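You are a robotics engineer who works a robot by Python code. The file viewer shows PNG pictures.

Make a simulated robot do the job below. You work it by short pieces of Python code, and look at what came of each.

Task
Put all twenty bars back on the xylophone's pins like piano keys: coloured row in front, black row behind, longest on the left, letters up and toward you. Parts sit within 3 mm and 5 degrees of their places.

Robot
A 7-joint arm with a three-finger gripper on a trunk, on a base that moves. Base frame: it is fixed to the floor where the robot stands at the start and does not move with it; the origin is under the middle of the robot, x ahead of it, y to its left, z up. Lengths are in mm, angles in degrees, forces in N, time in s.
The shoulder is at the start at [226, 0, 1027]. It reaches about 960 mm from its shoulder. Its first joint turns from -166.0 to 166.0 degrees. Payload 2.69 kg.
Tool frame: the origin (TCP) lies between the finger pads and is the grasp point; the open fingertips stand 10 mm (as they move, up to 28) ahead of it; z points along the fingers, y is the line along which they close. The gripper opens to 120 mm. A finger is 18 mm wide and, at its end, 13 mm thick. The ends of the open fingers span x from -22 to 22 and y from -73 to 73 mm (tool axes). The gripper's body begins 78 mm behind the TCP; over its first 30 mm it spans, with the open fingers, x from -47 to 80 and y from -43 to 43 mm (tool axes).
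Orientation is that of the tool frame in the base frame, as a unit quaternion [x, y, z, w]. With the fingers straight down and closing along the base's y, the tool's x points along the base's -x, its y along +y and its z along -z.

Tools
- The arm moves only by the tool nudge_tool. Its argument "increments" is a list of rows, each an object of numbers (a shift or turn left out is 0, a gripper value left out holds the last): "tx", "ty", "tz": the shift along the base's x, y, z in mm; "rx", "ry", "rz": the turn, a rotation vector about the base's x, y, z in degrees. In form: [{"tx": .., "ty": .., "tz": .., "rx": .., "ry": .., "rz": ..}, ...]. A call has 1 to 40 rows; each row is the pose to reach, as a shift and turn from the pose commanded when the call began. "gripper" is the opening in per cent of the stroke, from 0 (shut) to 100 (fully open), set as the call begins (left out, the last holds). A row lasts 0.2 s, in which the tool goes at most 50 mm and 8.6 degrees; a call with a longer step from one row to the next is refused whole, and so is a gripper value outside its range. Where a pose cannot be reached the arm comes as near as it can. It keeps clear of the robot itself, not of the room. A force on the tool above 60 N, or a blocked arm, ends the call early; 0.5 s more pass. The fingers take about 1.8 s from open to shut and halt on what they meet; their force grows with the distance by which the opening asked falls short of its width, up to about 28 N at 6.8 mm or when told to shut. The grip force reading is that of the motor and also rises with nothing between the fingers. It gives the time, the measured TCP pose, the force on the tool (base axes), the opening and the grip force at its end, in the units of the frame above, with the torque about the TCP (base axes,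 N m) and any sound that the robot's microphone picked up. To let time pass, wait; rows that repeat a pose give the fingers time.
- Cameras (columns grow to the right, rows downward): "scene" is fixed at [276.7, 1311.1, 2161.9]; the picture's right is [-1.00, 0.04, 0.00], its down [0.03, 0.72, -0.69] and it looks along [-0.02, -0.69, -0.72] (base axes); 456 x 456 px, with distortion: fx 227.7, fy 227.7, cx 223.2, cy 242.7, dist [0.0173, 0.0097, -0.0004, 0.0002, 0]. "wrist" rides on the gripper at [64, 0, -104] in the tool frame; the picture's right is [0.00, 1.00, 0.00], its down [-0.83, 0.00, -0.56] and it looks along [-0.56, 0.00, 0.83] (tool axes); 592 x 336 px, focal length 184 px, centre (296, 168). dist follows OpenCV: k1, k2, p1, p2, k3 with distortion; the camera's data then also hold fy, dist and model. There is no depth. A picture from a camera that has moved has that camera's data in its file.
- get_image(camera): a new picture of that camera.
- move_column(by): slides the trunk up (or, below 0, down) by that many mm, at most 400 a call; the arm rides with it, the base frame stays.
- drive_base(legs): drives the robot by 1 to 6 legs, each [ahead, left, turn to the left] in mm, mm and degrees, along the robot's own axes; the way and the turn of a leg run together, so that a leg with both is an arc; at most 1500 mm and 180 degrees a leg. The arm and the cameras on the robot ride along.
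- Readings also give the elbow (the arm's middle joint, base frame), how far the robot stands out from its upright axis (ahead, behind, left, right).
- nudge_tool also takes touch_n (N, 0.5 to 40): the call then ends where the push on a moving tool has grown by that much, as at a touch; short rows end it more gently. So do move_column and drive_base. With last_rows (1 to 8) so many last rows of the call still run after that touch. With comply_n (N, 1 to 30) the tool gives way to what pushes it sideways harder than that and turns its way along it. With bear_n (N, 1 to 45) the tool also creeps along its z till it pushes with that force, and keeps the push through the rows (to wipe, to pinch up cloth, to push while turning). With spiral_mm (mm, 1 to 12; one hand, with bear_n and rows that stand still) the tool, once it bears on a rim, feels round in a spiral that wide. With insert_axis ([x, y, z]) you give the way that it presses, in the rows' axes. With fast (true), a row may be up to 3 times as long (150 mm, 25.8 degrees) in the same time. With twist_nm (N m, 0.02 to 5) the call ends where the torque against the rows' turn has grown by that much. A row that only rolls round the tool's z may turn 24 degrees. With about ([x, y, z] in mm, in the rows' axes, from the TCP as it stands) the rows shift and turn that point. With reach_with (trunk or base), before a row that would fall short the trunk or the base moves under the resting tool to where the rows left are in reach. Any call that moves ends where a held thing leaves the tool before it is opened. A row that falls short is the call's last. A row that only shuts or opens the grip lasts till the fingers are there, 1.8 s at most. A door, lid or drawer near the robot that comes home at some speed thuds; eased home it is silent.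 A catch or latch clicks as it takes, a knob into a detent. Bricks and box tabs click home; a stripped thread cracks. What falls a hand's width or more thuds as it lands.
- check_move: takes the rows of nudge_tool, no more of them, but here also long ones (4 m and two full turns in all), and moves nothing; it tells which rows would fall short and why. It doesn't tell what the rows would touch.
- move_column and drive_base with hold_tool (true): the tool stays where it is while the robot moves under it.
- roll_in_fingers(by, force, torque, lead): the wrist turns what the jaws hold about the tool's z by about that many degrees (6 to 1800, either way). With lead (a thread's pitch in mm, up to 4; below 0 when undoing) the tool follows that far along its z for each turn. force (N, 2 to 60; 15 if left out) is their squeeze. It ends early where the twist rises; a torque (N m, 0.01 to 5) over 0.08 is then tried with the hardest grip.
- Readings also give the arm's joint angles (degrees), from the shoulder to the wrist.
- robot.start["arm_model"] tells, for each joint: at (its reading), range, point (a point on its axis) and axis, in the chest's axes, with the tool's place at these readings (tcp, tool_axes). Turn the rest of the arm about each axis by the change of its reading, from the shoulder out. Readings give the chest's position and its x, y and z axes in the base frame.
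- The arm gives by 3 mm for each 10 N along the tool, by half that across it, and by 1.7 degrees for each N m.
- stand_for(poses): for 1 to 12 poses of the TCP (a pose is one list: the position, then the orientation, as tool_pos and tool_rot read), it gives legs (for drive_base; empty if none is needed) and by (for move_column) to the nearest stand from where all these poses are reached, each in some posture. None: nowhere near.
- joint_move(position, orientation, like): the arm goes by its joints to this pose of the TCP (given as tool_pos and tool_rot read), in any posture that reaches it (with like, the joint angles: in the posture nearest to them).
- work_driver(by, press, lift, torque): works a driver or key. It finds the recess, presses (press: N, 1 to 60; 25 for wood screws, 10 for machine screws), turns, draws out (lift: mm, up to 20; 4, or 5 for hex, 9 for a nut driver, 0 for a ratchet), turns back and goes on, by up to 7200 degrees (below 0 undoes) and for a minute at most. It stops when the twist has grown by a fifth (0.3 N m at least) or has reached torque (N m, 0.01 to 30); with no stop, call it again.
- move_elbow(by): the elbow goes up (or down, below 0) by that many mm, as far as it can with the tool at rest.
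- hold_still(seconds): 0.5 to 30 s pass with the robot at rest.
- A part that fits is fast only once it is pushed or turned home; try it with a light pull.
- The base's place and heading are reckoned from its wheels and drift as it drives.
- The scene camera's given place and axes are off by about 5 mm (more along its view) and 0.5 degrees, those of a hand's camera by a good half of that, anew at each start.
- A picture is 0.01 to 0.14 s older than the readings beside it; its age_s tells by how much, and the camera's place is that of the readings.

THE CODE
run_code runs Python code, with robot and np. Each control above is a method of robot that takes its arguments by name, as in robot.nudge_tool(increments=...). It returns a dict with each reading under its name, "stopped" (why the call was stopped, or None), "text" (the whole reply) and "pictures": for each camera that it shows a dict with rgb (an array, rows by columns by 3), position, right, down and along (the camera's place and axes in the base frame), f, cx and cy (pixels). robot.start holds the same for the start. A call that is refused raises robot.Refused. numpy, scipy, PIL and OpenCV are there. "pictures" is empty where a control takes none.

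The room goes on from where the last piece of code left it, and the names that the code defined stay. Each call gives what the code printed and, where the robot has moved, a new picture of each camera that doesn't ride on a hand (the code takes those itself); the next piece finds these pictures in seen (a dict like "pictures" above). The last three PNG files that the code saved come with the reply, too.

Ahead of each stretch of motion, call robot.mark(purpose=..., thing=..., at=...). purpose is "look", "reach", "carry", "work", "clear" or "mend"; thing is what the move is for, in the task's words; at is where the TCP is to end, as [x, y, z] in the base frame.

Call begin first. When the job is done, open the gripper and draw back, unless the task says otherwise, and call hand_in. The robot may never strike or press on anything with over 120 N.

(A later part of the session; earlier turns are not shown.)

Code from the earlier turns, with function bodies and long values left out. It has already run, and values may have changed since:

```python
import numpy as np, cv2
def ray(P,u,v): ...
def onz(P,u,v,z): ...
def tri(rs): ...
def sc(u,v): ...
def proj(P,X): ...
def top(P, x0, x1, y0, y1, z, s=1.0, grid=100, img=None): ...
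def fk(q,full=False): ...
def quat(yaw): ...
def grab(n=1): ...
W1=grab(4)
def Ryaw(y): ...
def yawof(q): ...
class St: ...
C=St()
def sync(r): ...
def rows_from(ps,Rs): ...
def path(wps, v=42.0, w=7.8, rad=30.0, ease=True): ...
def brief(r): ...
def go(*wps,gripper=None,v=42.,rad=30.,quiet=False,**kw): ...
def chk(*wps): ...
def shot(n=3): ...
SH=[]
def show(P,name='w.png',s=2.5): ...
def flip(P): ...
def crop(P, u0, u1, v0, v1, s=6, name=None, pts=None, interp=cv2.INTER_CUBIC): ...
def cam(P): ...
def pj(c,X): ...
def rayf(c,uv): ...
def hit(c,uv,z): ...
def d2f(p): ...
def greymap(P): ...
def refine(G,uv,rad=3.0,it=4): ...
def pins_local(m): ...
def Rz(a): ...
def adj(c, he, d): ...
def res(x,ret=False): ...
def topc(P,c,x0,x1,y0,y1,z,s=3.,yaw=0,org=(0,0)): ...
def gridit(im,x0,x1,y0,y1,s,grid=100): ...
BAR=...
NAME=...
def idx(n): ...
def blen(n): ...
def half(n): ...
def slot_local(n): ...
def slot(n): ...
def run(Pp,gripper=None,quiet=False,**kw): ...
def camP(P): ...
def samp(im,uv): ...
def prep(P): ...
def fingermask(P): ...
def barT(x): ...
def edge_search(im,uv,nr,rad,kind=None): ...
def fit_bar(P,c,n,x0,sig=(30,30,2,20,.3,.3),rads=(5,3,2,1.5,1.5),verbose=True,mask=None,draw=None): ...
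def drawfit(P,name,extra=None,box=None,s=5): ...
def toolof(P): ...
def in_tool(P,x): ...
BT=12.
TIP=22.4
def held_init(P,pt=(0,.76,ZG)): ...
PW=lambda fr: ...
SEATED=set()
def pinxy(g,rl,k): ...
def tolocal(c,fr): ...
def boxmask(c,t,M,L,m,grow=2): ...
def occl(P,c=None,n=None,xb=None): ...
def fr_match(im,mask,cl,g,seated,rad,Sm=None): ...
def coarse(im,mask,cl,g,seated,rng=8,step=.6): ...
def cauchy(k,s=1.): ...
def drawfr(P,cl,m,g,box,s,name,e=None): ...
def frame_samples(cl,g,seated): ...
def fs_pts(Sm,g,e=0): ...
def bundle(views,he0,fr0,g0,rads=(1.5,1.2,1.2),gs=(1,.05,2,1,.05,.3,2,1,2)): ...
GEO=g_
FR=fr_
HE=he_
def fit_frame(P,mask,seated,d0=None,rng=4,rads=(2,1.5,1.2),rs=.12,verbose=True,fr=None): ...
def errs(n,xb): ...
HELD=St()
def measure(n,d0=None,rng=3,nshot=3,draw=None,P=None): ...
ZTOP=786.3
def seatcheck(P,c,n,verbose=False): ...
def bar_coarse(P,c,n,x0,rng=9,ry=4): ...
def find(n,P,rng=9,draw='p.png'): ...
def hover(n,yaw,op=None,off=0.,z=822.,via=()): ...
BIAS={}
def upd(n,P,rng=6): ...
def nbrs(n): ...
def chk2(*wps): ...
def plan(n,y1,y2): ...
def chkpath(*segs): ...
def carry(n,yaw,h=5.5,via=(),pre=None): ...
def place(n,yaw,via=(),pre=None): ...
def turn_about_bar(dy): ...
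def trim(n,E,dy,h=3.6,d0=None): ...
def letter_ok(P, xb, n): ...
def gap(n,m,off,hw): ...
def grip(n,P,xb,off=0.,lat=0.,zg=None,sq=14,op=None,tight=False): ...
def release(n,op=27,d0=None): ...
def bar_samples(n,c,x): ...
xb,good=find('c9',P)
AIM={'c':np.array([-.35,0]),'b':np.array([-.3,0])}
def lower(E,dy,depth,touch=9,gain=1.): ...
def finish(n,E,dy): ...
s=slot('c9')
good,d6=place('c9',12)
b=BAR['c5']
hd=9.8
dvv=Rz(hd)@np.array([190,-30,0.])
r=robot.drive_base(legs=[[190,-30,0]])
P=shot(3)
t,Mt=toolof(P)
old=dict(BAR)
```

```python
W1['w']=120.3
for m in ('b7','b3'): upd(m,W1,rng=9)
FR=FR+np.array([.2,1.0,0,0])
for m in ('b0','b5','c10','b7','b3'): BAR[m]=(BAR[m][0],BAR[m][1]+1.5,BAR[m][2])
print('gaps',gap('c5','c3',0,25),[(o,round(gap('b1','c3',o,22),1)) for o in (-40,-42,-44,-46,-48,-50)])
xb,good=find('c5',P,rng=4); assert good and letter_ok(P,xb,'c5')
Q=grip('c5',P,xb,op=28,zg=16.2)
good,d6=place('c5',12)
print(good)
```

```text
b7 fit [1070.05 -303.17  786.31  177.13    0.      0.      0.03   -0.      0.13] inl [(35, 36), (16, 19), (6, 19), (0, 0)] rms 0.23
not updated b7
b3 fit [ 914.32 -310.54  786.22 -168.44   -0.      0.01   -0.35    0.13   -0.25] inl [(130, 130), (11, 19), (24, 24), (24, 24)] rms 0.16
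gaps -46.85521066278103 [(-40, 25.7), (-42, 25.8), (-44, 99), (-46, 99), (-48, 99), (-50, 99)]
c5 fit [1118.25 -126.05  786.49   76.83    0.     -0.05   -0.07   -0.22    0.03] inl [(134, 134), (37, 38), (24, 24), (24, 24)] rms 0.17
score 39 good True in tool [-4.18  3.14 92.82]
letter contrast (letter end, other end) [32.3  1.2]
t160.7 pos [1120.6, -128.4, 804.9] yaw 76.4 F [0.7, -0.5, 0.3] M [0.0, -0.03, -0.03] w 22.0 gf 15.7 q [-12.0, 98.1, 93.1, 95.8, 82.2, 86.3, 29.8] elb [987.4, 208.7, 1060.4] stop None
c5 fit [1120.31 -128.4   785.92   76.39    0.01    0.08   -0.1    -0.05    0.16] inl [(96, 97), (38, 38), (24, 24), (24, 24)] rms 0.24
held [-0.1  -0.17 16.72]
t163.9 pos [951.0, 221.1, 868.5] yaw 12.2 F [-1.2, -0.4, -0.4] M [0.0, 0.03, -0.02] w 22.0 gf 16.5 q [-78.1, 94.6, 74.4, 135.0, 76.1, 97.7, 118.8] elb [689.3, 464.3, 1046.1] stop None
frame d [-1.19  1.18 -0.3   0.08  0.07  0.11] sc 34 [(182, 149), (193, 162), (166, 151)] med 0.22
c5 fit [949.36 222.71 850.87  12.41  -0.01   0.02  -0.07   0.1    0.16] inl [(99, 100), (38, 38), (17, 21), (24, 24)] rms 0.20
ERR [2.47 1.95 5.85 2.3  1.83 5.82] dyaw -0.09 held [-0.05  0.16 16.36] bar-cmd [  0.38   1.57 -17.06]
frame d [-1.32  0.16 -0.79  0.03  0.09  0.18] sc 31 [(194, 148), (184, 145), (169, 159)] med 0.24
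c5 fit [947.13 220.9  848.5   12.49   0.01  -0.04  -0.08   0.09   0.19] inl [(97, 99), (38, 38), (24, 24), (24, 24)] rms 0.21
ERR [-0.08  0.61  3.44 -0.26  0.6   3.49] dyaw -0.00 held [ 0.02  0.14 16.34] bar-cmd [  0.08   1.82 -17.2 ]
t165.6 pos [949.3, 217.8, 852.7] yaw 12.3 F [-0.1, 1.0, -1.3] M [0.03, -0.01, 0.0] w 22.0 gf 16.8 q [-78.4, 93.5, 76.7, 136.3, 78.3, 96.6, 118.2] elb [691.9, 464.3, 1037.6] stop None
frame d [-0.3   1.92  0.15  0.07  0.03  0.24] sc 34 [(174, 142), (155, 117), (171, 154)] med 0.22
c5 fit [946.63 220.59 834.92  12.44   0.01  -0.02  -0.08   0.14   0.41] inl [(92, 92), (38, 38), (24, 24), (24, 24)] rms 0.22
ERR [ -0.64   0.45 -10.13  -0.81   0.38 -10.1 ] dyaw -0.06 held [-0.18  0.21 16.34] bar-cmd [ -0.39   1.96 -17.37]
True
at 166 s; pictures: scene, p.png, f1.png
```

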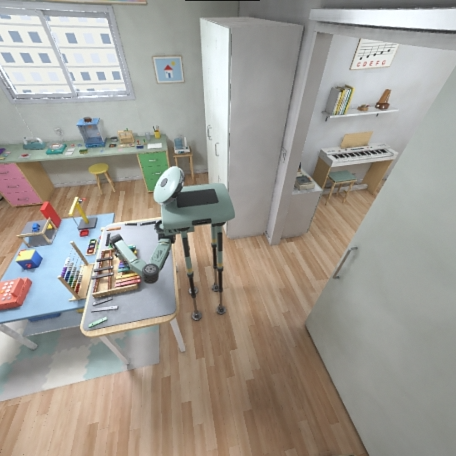

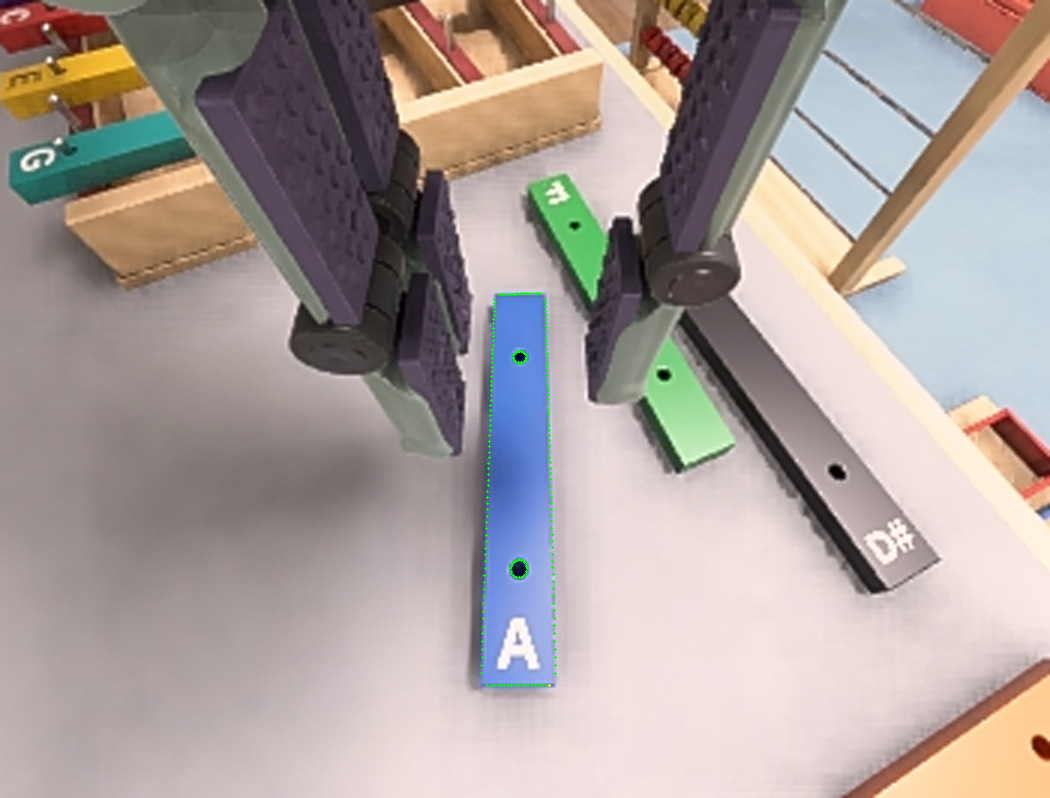

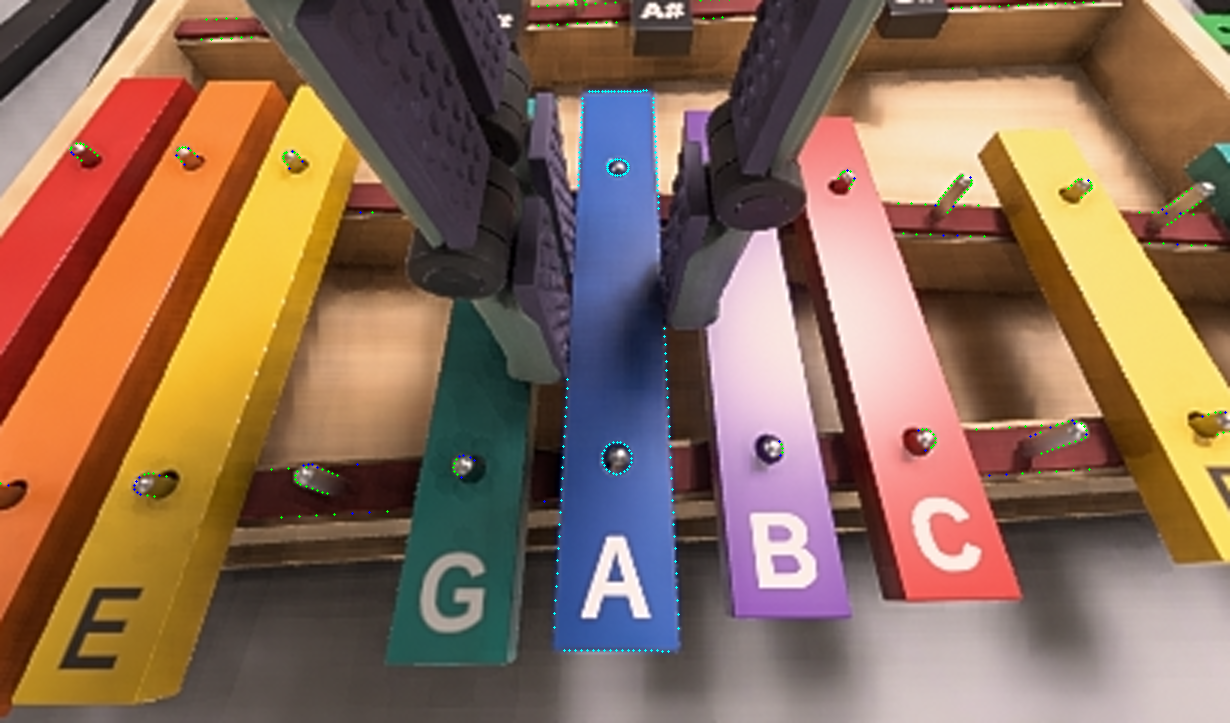

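```python
Pr,E=release('c5',op=25,d0=d6)
FR=FR+np.array([.4,-1.9,0,-.2]); BIAS[0]=np.array([-.4,.2,1.]); BIAS[1]=np.array([-1.2,0,1.2])
P=hover('b1',101,off=-47)
xb,good=find('b1',P); letter_ok(P,xb,'b1')
BAR['b1']=tuple(xb[[0,1,3]]); upd('c3',P)
print([(o,round(gap('b1','c3',o,22),1)) for o in (-42,-43,-44,-45,-46,-48)], gap('b1','c8',-47,26))
```

```text
SEAT c5 [ -0.77   0.64 -15.97  -0.94   0.7  -16.07] dyaw 0.05 inl 213 / 213
t169.6 pos [1229.5, -164.3, 822.0] yaw 100.7 F [0.4, -0.4, -0.8] M [0.03, -0.01, 0.02] w 29.7 gf 0.1 q [3.1, 100.6, 99.3, 63.3, 76.2, 86.8, 23.6] elb [999.2, 110.4, 1069.1] stop None
b1 fit [1217.02 -117.16  785.57  100.86   -0.01    0.22   -0.05    0.08   -0.08] inl [(151, 151), (38, 38), (21, 24), (24, 24)] rms 0.20
score 34 good True in tool [-47.97   3.03  34.5 ]
letter contrast (letter end, other end) [62.1  2.6]
c3 fit [1174.09  -69.88  786.22  -81.64   -0.01   -0.02   -0.03   -0.06   -0.15] inl [(27, 27), (15, 15), (24, 24), (0, 0)] rms 0.12
[(-42, 25.5), (-43, 25.6), (-44, 99), (-45, 99), (-46, 99), (-48, 99)] 99
at 170 s; pictures: scene, r.png, p.png
```

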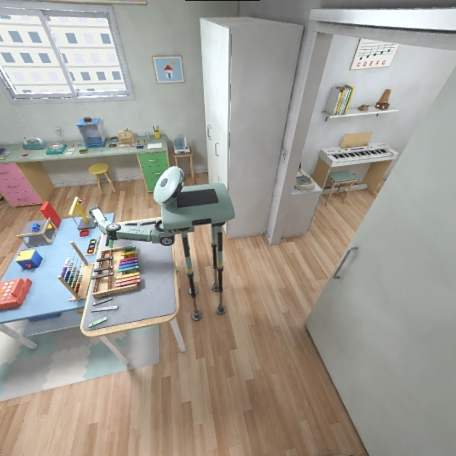

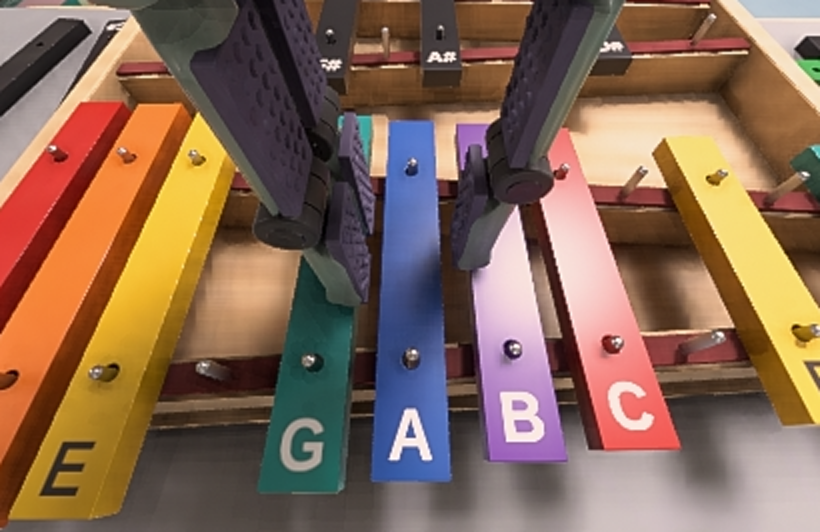

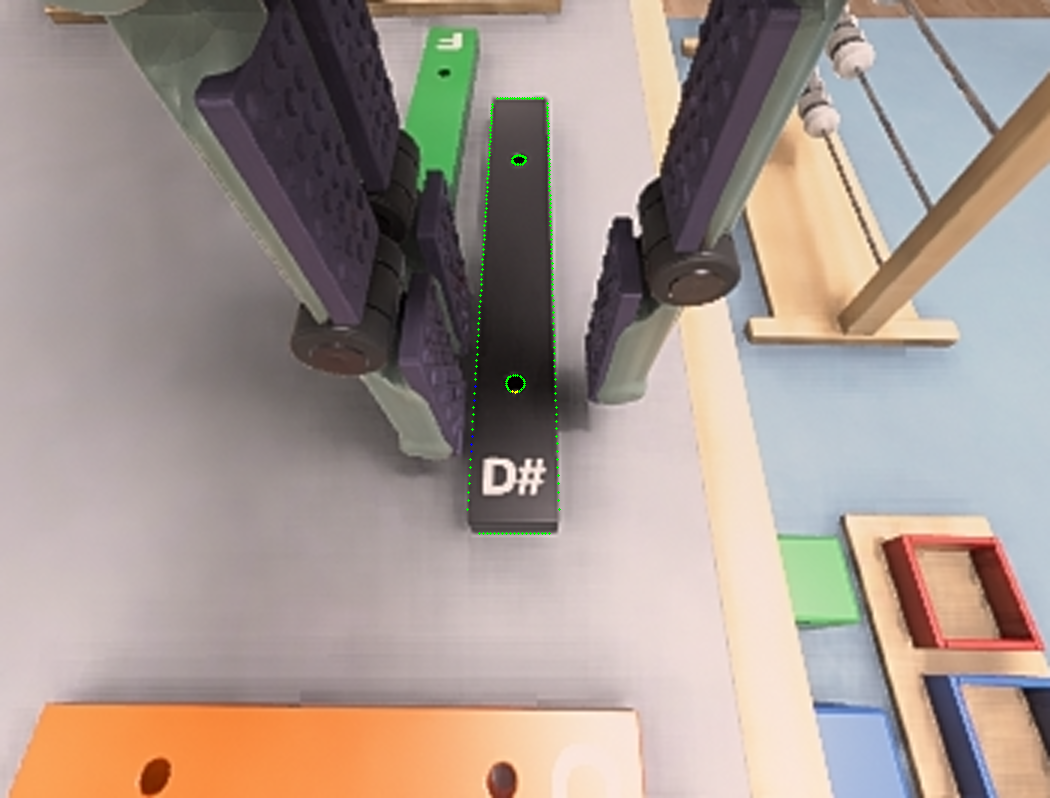

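```python
Q=grip('b1',P,xb,off=-47.5,zg=15.0,tight=True)
carry('b1',12,h=6.5)
P5,E,dy,d5=measure('b1',draw='f1.png')
```

```text
t172.0 pos [1225.2, -162.9, 802.2] yaw 100.3 F [0.7, -0.5, 0.0] M [0.01, 0.01, 0.03] w 22.1 gf 16.7 q [2.4, 99.4, 100.1, 65.3, 77.1, 85.1, 23.0] elb [999.0, 118.2, 1061.8] stop None
b1 fit [1216.84 -117.66  785.95  100.28   -0.19    0.26   -0.04   -0.1    -0.03] inl [(111, 117), (38, 38), (24, 24), (24, 24)] rms 0.20
held [-46.    -0.19  14.73]
t175.9 pos [1050.6, 355.6, 869.0] yaw 12.2 F [0.0, -0.4, -0.4] M [-0.04, 0.0, -0.01] w 22.1 gf 16.4 q [-75.4, 96.7, 81.2, 106.6, 80.9, 96.5, 145.1] elb [711.4, 462.4, 1057.9] stop None
frame d [-0.77 -0.04  0.71  0.07 -0.03 -0.01] sc 35 [(91, 83), (64, 59), (124, 109)] med 0.18
b1 fit [1094.71  365.67  851.62   12.27   -0.06    0.37   -0.08   -0.     -0.13] inl [(114, 119), (38, 38), (19, 24), (24, 24)] rms 0.22
ERR [-1.37  0.57  6.87 -1.73  0.54  6.29] dyaw -0.03 held [-46.58  -0.15  15.08] bar-cmd [ 44.09   9.7  -15.65]
at 176 s; pictures: scene, f1.png
```

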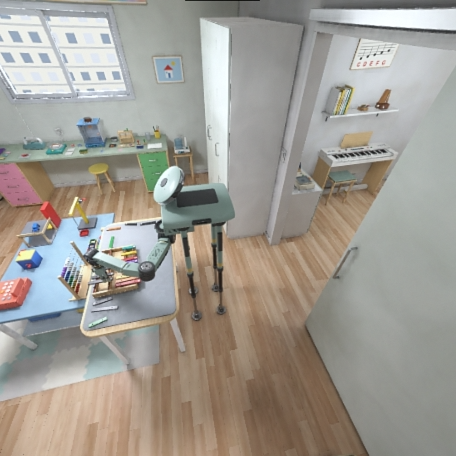

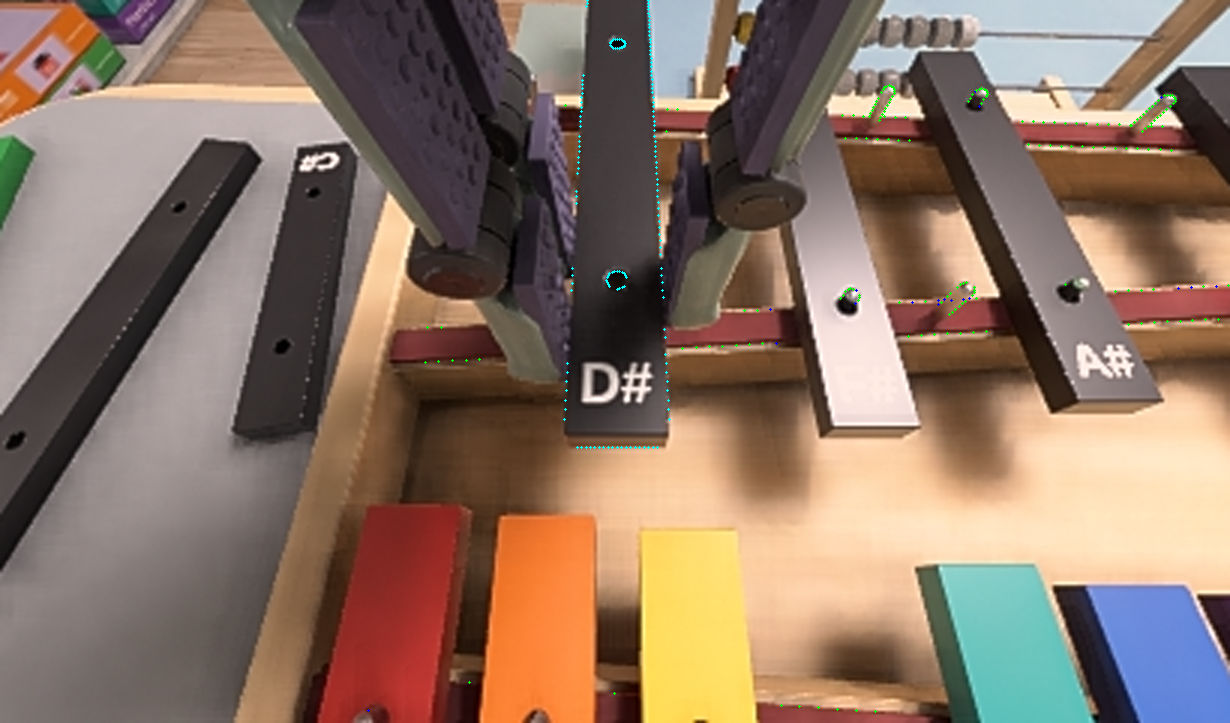

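```python
AIM['b']=np.array([-.6,0])
good,d6=finish('b1',E,dy); print(good)
AIM['b']=np.array([-.3,0])
```

```text
t177.6 pos [1052.0, 355.1, 844.7] yaw 12.3 F [-0.6, -0.1, 0.0] M [0.02, -0.03, 0.02] w 22.1 gf 16.1 q [-75.5, 95.1, 83.4, 107.4, 83.1, 94.7, 144.8] elb [706.8, 461.8, 1047.0] stop None
frame d [-0.6  -2.01  0.09  0.03 -0.02 -0.03] sc 36 [(92, 83), (72, 59), (114, 104)] med 0.19
b1 fit [1095.7   364.77  828.46   12.3    -0.11    0.25   -0.05   -0.04    0.1 ] inl [(111, 114), (36, 36), (17, 18), (20, 20)] rms 0.24
ERR [ -0.57  -0.54 -16.38  -0.93  -0.53 -16.77] dyaw 0.01 held [-46.43  -0.26  14.9 ] bar-cmd [ 44.35   9.07 -15.63]
True
at 178 s; pictures: scene, f1.png
```

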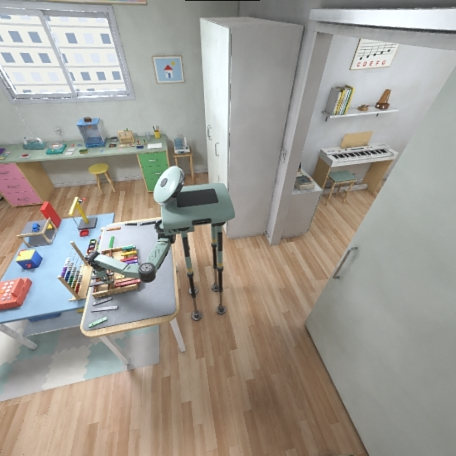

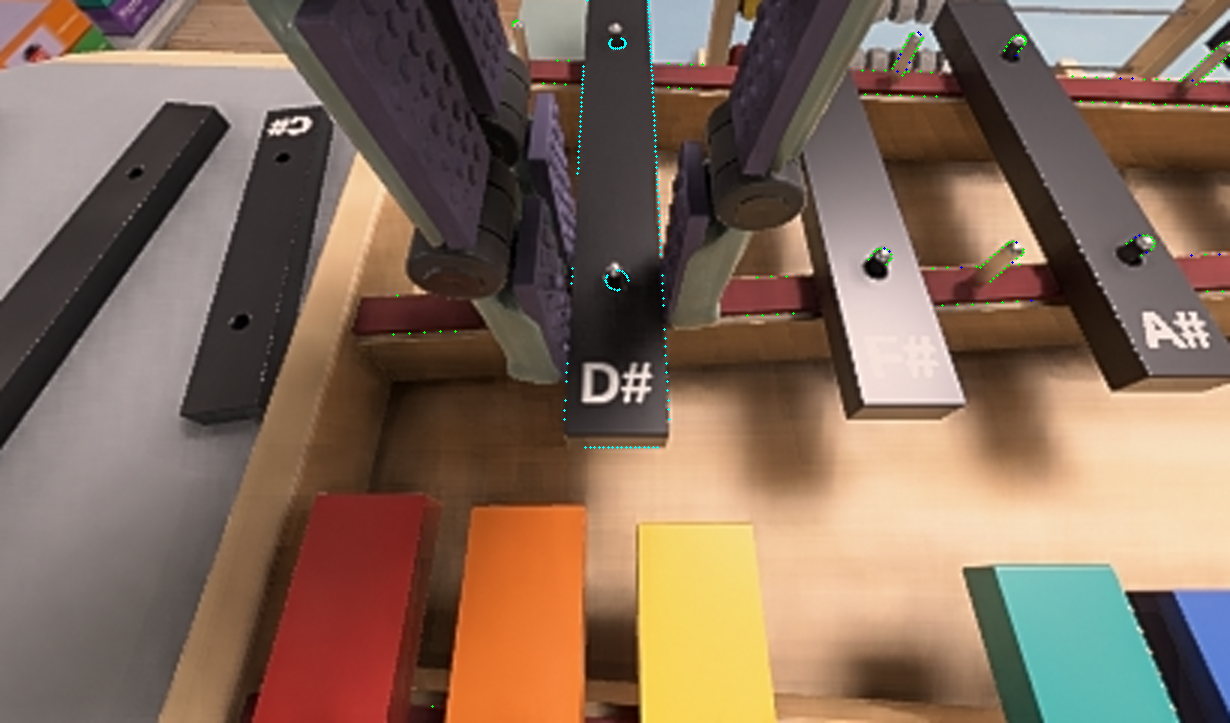

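```python
Pr,E=release('b1',op=22,d0=d6)
for m in ('b5','b0'): upd(m,P5)
P=hover('c8',10)
xb,good=find('c8',P)
assert good and letter_ok(P,xb,'c8')
Q=grip('c8',P,xb,op=27)
good,d6=place('c8',192)
print(good)
```

```text
SEAT b1 [ -0.79  -0.53 -16.62  -1.16  -0.61 -17.13] dyaw -0.05 inl 209 / 211
b5 fit [1066.53  484.6   786.07 -159.37   -0.     -0.03   -0.29    0.09   -0.19] inl [(108, 110), (23, 27), (24, 24), (24, 24)] rms 0.19
b0 fit [1034.72  543.93  785.22    4.89   -0.02    0.03   -0.39   -0.45   -0.09] inl [(162, 162), (35, 38), (24, 24), (24, 24)] rms 0.18
t182.5 pos [1207.3, -247.7, 822.2] yaw 10.4 F [-0.3, 0.6, -0.2] M [0.0, -0.02, 0.0] w 26.4 gf 0.0 q [13.9, 96.6, 94.0, 55.6, 82.5, 90.5, 109.7] elb [995.4, 45.5, 1047.9] stop None
c8 fit [1207.98 -247.53  786.89 -169.58    0.     -0.27   -0.13    0.31    0.1 ] inl [(116, 116), (38, 38), (24, 24), (24, 24)] rms 0.23
score 37 good True in tool [ 0.63 -1.38 33.5 ]
letter contrast (letter end, other end) [17.5  1. ]
t184.5 pos [1208.1, -248.1, 804.7] yaw 9.9 F [0.5, 0.8, 0.7] M [0.02, 0.0, 0.0] w 21.8 gf 16.4 q [14.0, 95.4, 94.6, 55.8, 83.2, 89.1, 110.0] elb [995.9, 44.2, 1042.9] stop None
c8 fit [1205.84 -248.25  786.88    9.79    0.02    0.52   -0.17    0.31    0.13] inl [(109, 113), (37, 38), (24, 24), (24, 24)] rms 0.19
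held [ 0.85 -0.16 16.52]
would fall short: row 27, 28 (row 27: joint 6, 7 at its end (1 is at the shoulder); short by 5.0 mm and 105.0 degrees; another posture of the arm reaches the last pose; with reach_with the robot looks for a place from which the rows are in reach)
Traceback (most recent call last):
  File "code58", line 8, in <module>
    good,d6=place('c8',192)
            ~~~~~^^^^^^^^^^
  File "code40", line 16, in place
    carry(n,yaw,via=via,pre=pre)
    ~~~~~^^^^^^^^^^^^^^^^^^^^^^^
  File "code40", line 11, in carry
    if 'every row' not in t: print(t); raise RuntimeError('reach')
                                       ^^^^^^^^^^^^^^^^^^^^^^^^^^^
RuntimeError: reach
at 185 s; pictures: scene, r.png, p.png
```

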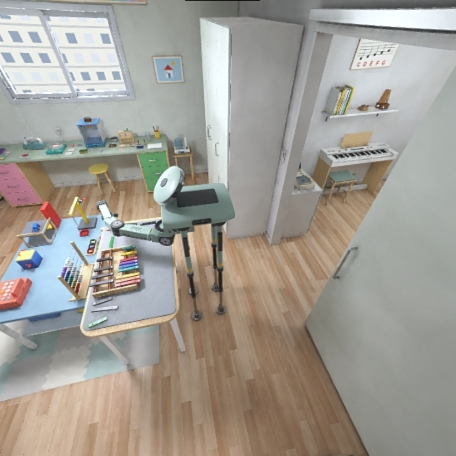

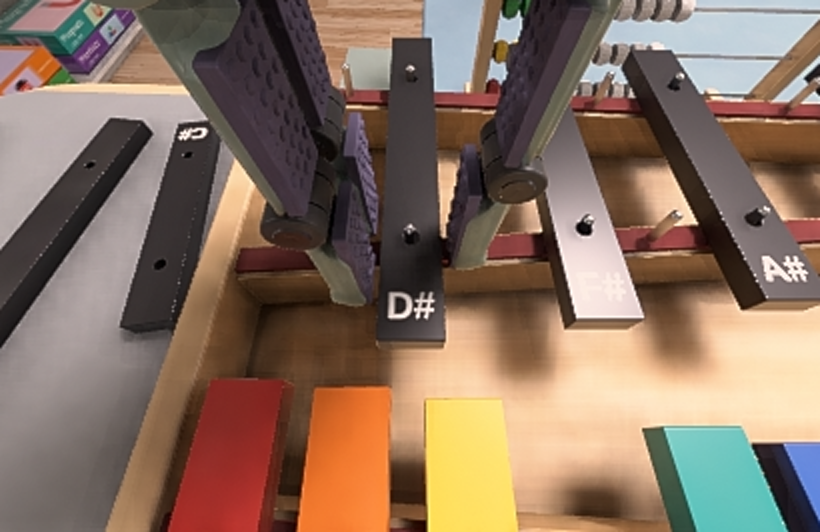

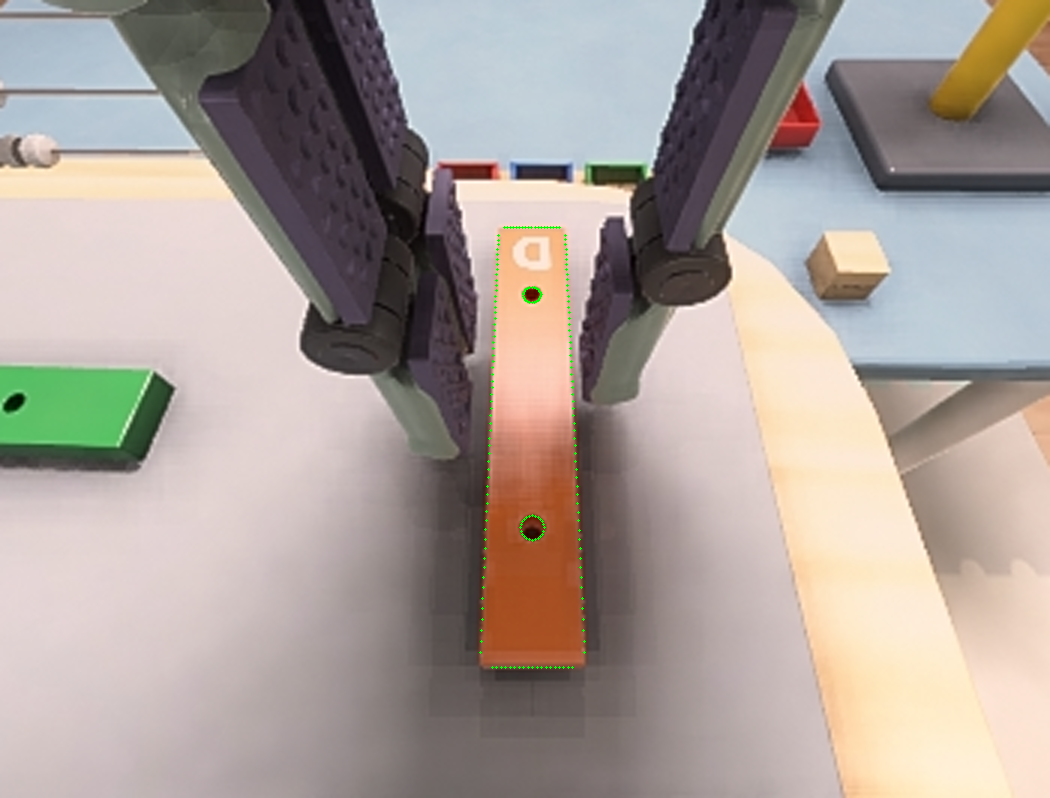

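```python
def rows_from(ps,Rs):
    out=[]; prev=0.
    for p,Rr in zip(ps,Rs):
        d=np.array(p)-C.p; rv=np.degrees((Rr*Ryaw(C.yaw).inv()).as_rotvec())[2]
        rv+=360*np.round((prev-rv)/360); prev=rv
        out.append(dict(tx=float(d[0]),ty=float(d[1]),tz=float(d[2]),rz=float(rv)))
    return out
good,d6=place('c8',192)
print(good)
```

```text
t190.5 pos [967.7, 123.5, 868.3] yaw -168.2 F [0.0, -0.2, -0.3] M [0.01, 0.0, 0.0] w 21.8 gf 17.0 q [-64.2, 107.5, 79.4, 135.2, 70.0, 84.8, -74.3] elb [769.9, 427.5, 1121.7] stop None
frame d [-1.13  0.42 -0.13 -0.01 -0.04  0.01] sc 34 [(83, 60), (116, 71), (42, 36)] med 0.33
c8 fit [968.58 124.41 850.63 191.88  -0.     0.35  -0.12   0.06   0.1 ] inl [(105, 107), (38, 38), (24, 24), (24, 24)] rms 0.20
ERR [ 0.5  -0.06  5.39  0.03 -0.54  5.79] dyaw -0.41 held [ 0.88 -0.09 16.86] bar-cmd [  2.25   0.08 -17.63]
Traceback (most recent call last):
  File "code59", line 9, in <module>
    good,d6=place('c8',192)
            ~~~~~^^^^^^^^^^
  File "code40", line 20, in place
    return finish(n,E,dy)
  File "code51", line 15, in finish
    if not ok or np.abs(E[:,:2]).max()>6 or abs(E[0,2]-E[1,2])>2: raise RuntimeError('check the fit')
                                                                  ^^^^^^^^^^^^^^^^^^^^^^^^^^^^^^^^^^^
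RuntimeError: check the fit
at 191 s; pictures: scene, f1.png
```

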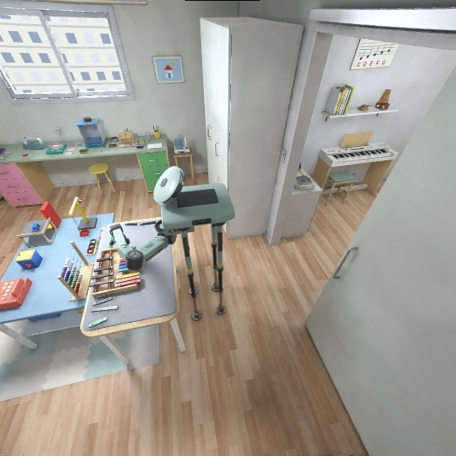

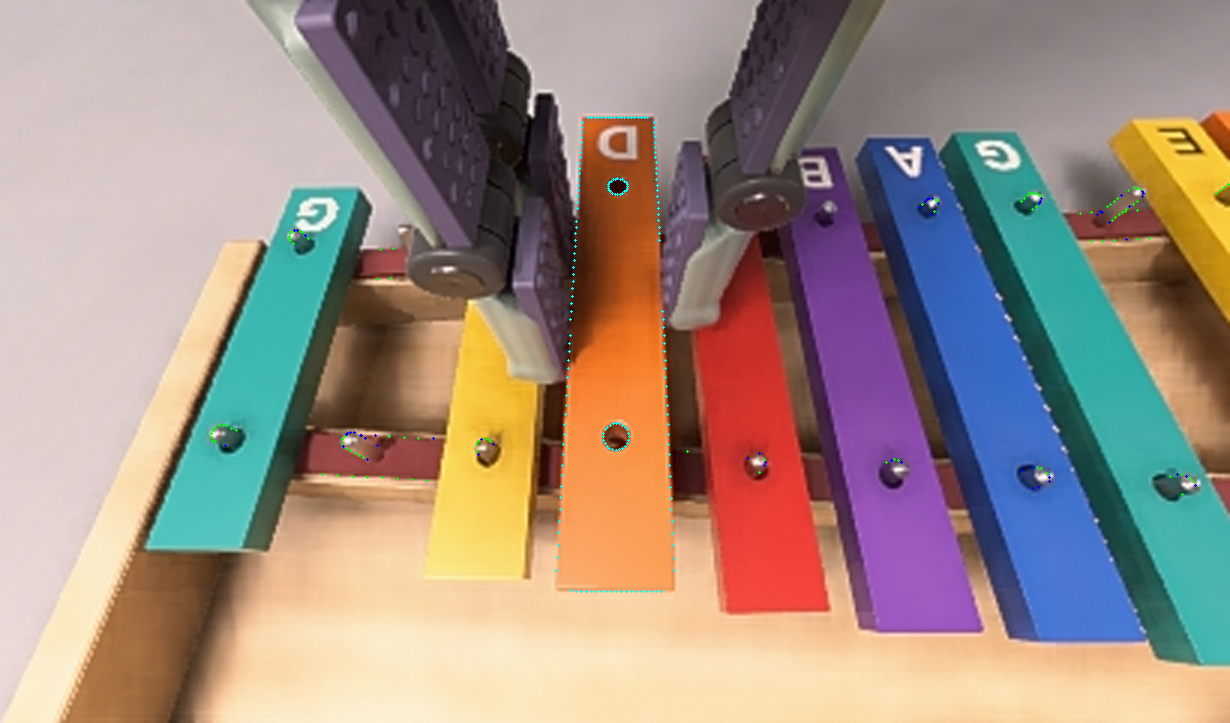

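```python
SEAT0={'c0':(-.53,.18),'c2':(.49,.23),'c4':(.27,-.6),'b2':(-.53,-.41),'b4':(-.6,-.3),'b6':(-.1,-.48),'c1':(.35,-.28),'c11':(.34,.37),'c6':(.25,-.2),'c7':(.03,.09),'c9':(.3,-.23),'c5':(-.85,.67),'b1':(-.5,-.57)}
def cross(P,names):
    c=adj(cam(P),HE,P['d']); keep=(fit_bar.info,); out=[]
    for m in names:
        s=slot(m); x_=fit_bar(P,c,m,(s[0],s[1],FR[2]-GEO['H']+BT+.9,FR[3]),sig=(10,10,.3,5,.2,.2),rads=(2,1.5,1.2),verbose=False,mask=P['mask'])
        E_,dy_=errs(m,x_); dd=E_.mean(0)[:2]-SEAT0[m]; print(m,'diff to release',dd,'dyaw %.2f'%dy_,'z %.1f'%E_[:,2].mean(),fit_bar.info['inl'].sum(),fit_bar.info['ok'].sum()); out.append(dd)
    fit_bar.info=keep[0]; return np.mean(out,0)
P5=SH[-1]; print(cross(P5,['c11','c9','c7','c6','c5','c4']))
crop(P5,230,370,215,270,10,'c1.png',pts=[pj(adj(cam(P5),HE,P5['d']),Rz(FR[3])@np.r_[pinxy(GEO,1,k),0]+FR[:3]) for k in range(12)]);
```

```text
c11 diff to release [0.63 0.18] dyaw -0.16 z -16.3 140 141
c9 diff to release [0.32 0.26] dyaw 0.11 z -16.5 65 68
c7 diff to release [0.56 0.12] dyaw 0.99 z -16.5 81 81
c6 diff to release [0.65 0.39] dyaw 0.25 z -16.5 110 110
c5 diff to release [0.4  0.34] dyaw 0.09 z -16.4 214 215
c4 diff to release [-0.11  0.23] dyaw 0.06 z -16.4 219 219
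[0.41 0.25]
at 191 s; pictures: c1.png
```

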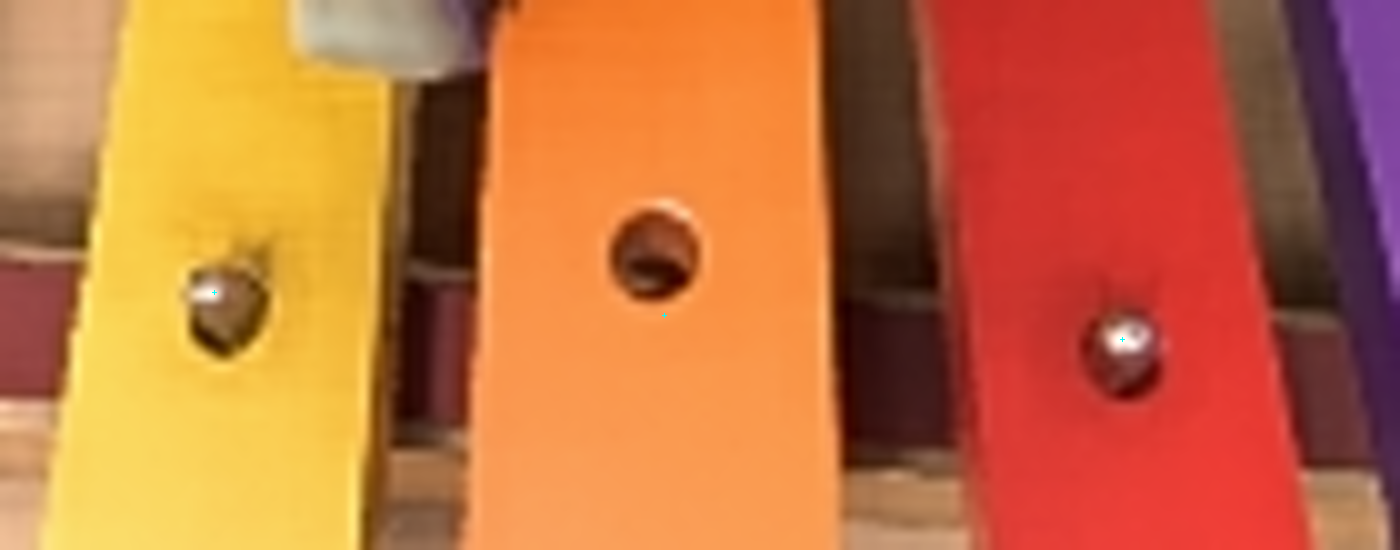

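```python
def finish(n,E,dy,corr=(0,0)):
    a=np.r_[AIM[n[0]]+corr,0]
    for it in range(3):
        ok=(abs(fit_frame.e)<.6).sum()>90 and np.median(abs(fit_frame.e))<.4 and fit_bar.info['inl'].sum()>.8*fit_bar.info['ok'].sum()
        if not ok or np.abs(E[:,:2]).max()>6 or abs(E[0,2]-E[1,2])>2: raise RuntimeError('check the fit')
        if np.abs((E-a)[:,:2]).max()<(1.5 if it==0 else 1.3): break
        P,E,dy,d=trim(n,E-a,dy)
    depth=16.6 if not nbrs(n) else 16.8-(TIP-HELD.pt[2])-0.8
    r=lower(E-a,dy,depth,gain=.7,touch=9)
    P,E,dy,d=measure(n,draw='f1.png')
    good=(not r['stopped'] or E[:,2].max()<-7) and E[:,2].max()<-5 and np.abs(E[:,:2]).max()<1.6
    return good,d
good,d6=finish('c8',P5['E'],-.41,corr=(.4,.2)); print(good)
```

```text
t191.9 pos [967.0, 123.3, 851.7] yaw -167.5 F [0.4, 0.0, -0.7] M [0.02, -0.01, 0.0] w 21.8 gf 16.0 q [-63.8, 106.9, 81.9, 135.9, 72.4, 83.4, -75.2] elb [771.0, 428.0, 1116.0] stop None
frame d [-0.67 -0.48 -0.29 -0.02 -0.03 -0.04] sc 33 [(82, 66), (101, 65), (41, 31)] med 0.35
c8 fit [968.44 124.61 834.49 192.33  -0.     0.26  -0.1    0.07   0.29] inl [(106, 107), (38, 38), (24, 24), (20, 21)] rms 0.21
ERR [  0.38  -0.09 -10.7   -0.08  -0.05 -10.4 ] dyaw 0.03 held [ 0.89 -0.11 16.97] bar-cmd [  2.33  -0.03 -17.72]
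True
at 192 s; pictures: scene, f1.png
```

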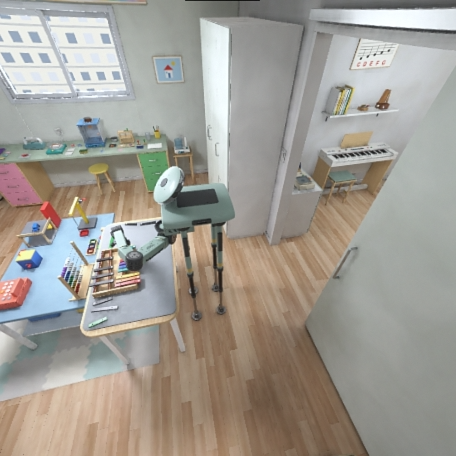

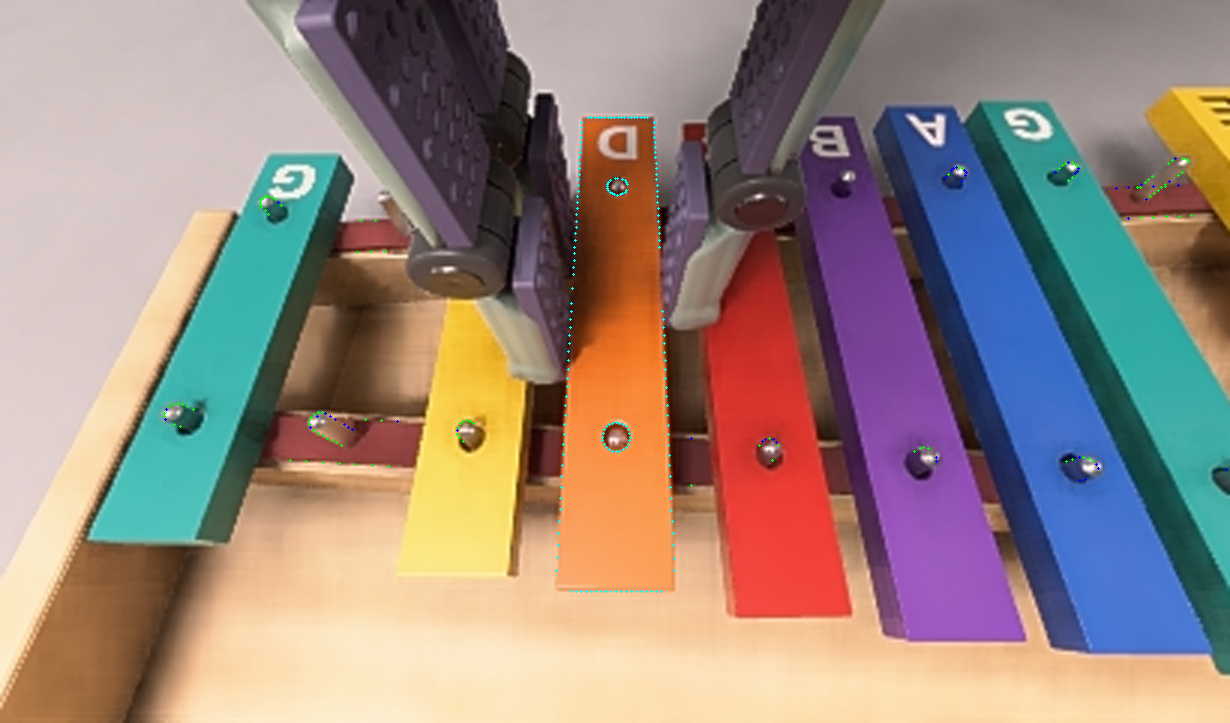

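```python
Pr,E=release('c8',op=25,d0=d6); SEAT0['c8']=tuple(E.mean(0)[:2]-[.4,.2])
def bestview(n):
    b=BAR[n]; dr=np.array([np.cos(np.radians(b[2])),np.sin(np.radians(b[2])),0]); X=np.array([b[0],b[1],ZTOP])+np.linspace(-.5,.5,9)[:,None]*blen(n)*dr; best=(-1,None)
    for j,P in enumerate(SH):
        c=camP(P); uv=pj(c,X)
        if (((X-c[0])@c[1][:,2])<30).any(): continue
        ok=(uv[:,0]>4)&(uv[:,0]<587)&(uv[:,1]>60)&(uv[:,1]<332)
        if ok.sum()<8: continue
        m=occl(P); ui=np.clip(np.round(uv).astype(int),0,[591,335]); ok&=~m[ui[:,1],ui[:,0]]
        s=ok.sum()*100-np.linalg.norm(X[4]-c[0])
        if s>best[0]: best=(s,j)
    return best[1]
for m in ('c10','b7'):
    j=bestview(m); print(m,j)
    if j is not None: upd(m,SH[j],rng=10)
P=hover('c10',204)
xb,good=find('c10',P,rng=12)
assert good and letter_ok(P,xb,'c10')
Q=grip('c10',P,xb,op=27)
carry('c10',12)
P5,E,dy,d5=measure('c10',draw='f1.png')
print(cross(P5,['c11','c9','c8','c7']))
```

```text
SEAT c8 [  0.43  -0.01 -15.54  -0.04   0.24 -15.02] dyaw 0.22 inl 202 / 202
c10 74
c10 fit [1047.37  656.6   786.27 -153.39   -0.01   -0.02    0.02   -0.07    0.09] inl [(49, 59), (9, 14), (0, 5), (6, 9)] rms 0.22
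not updated c10
b7 None
t196.1 pos [1043.0, 644.2, 822.3] yaw -156.2 F [0.0, 0.0, 0.2] M [-0.03, 0.04, -0.02] w 29.7 gf 0.1 q [-71.3, 95.0, 91.1, 55.0, 85.1, 92.1, 2.0] elb [735.6, 455.9, 1042.3] stop None
c10 fit [1046.28  632.91  785.78 -153.26   -0.02   -0.04   -0.1     0.07   -0.05] inl [(59, 64), (18, 18), (0, 0), (24, 24)] rms 0.18
score 29 good True in tool [-2.2  10.83 35.06]
letter contrast (letter end, other end) [55.5  4.9]
t198.2 pos [1044.5, 634.4, 803.8] yaw -153.5 F [-0.4, -0.3, 0.0] M [0.02, 0.01, 0.03] w 21.8 gf 16.5 q [-72.4, 93.8, 91.9, 58.6, 85.7, 90.5, -3.2] elb [728.4, 459.1, 1033.8] stop None
c10 fit [1046.3   636.05  787.65  206.35    0.     -0.38   -0.17    0.14    0.  ] inl [(60, 63), (38, 38), (0, 0), (0, 0)] rms 0.16
held [ 2.11 -0.21 15.72]
t204.4 pos [982.2, 62.3, 868.2] yaw 12.1 F [-0.2, -0.1, -0.1] M [-0.04, 0.01, 0.03] w 21.8 gf 16.6 q [-50.0, 97.0, 76.8, 132.4, 76.0, 94.7, 93.6] elb [853.6, 399.8, 1061.3] stop None
frame d [-1.41  0.06 -0.29 -0.02  0.07 -0.14] sc 35 [(126, 109), (143, 105), (93, 83)] med 0.22
c10 fit [979.1   62.41 850.62  11.83  -0.06  -0.04  -0.08   0.    -0.  ] inl [(66, 68), (19, 19), (3, 8), (24, 24)] rms 0.21
ERR [-2.39  1.11  5.57 -3.05  0.63  5.6 ] dyaw -0.46 held [ 1.51 -0.33 16.  ] bar-cmd [ -4.47  -0.57 -16.63]
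c11 diff to release [-0.48  0.4 ] dyaw -0.10 z -16.5 30 30
c9 diff to release [-0.45  0.01] dyaw -0.13 z -16.5 61 63
c8 diff to release [-0.67 -0.01] dyaw 0.14 z -16.5 113 114
c7 diff to release [ 0.15 -0.24] dyaw 0.97 z -16.4 165 170
[-0.36  0.04]
at 204 s; pictures: scene, r.png, p.png, f1.png
```

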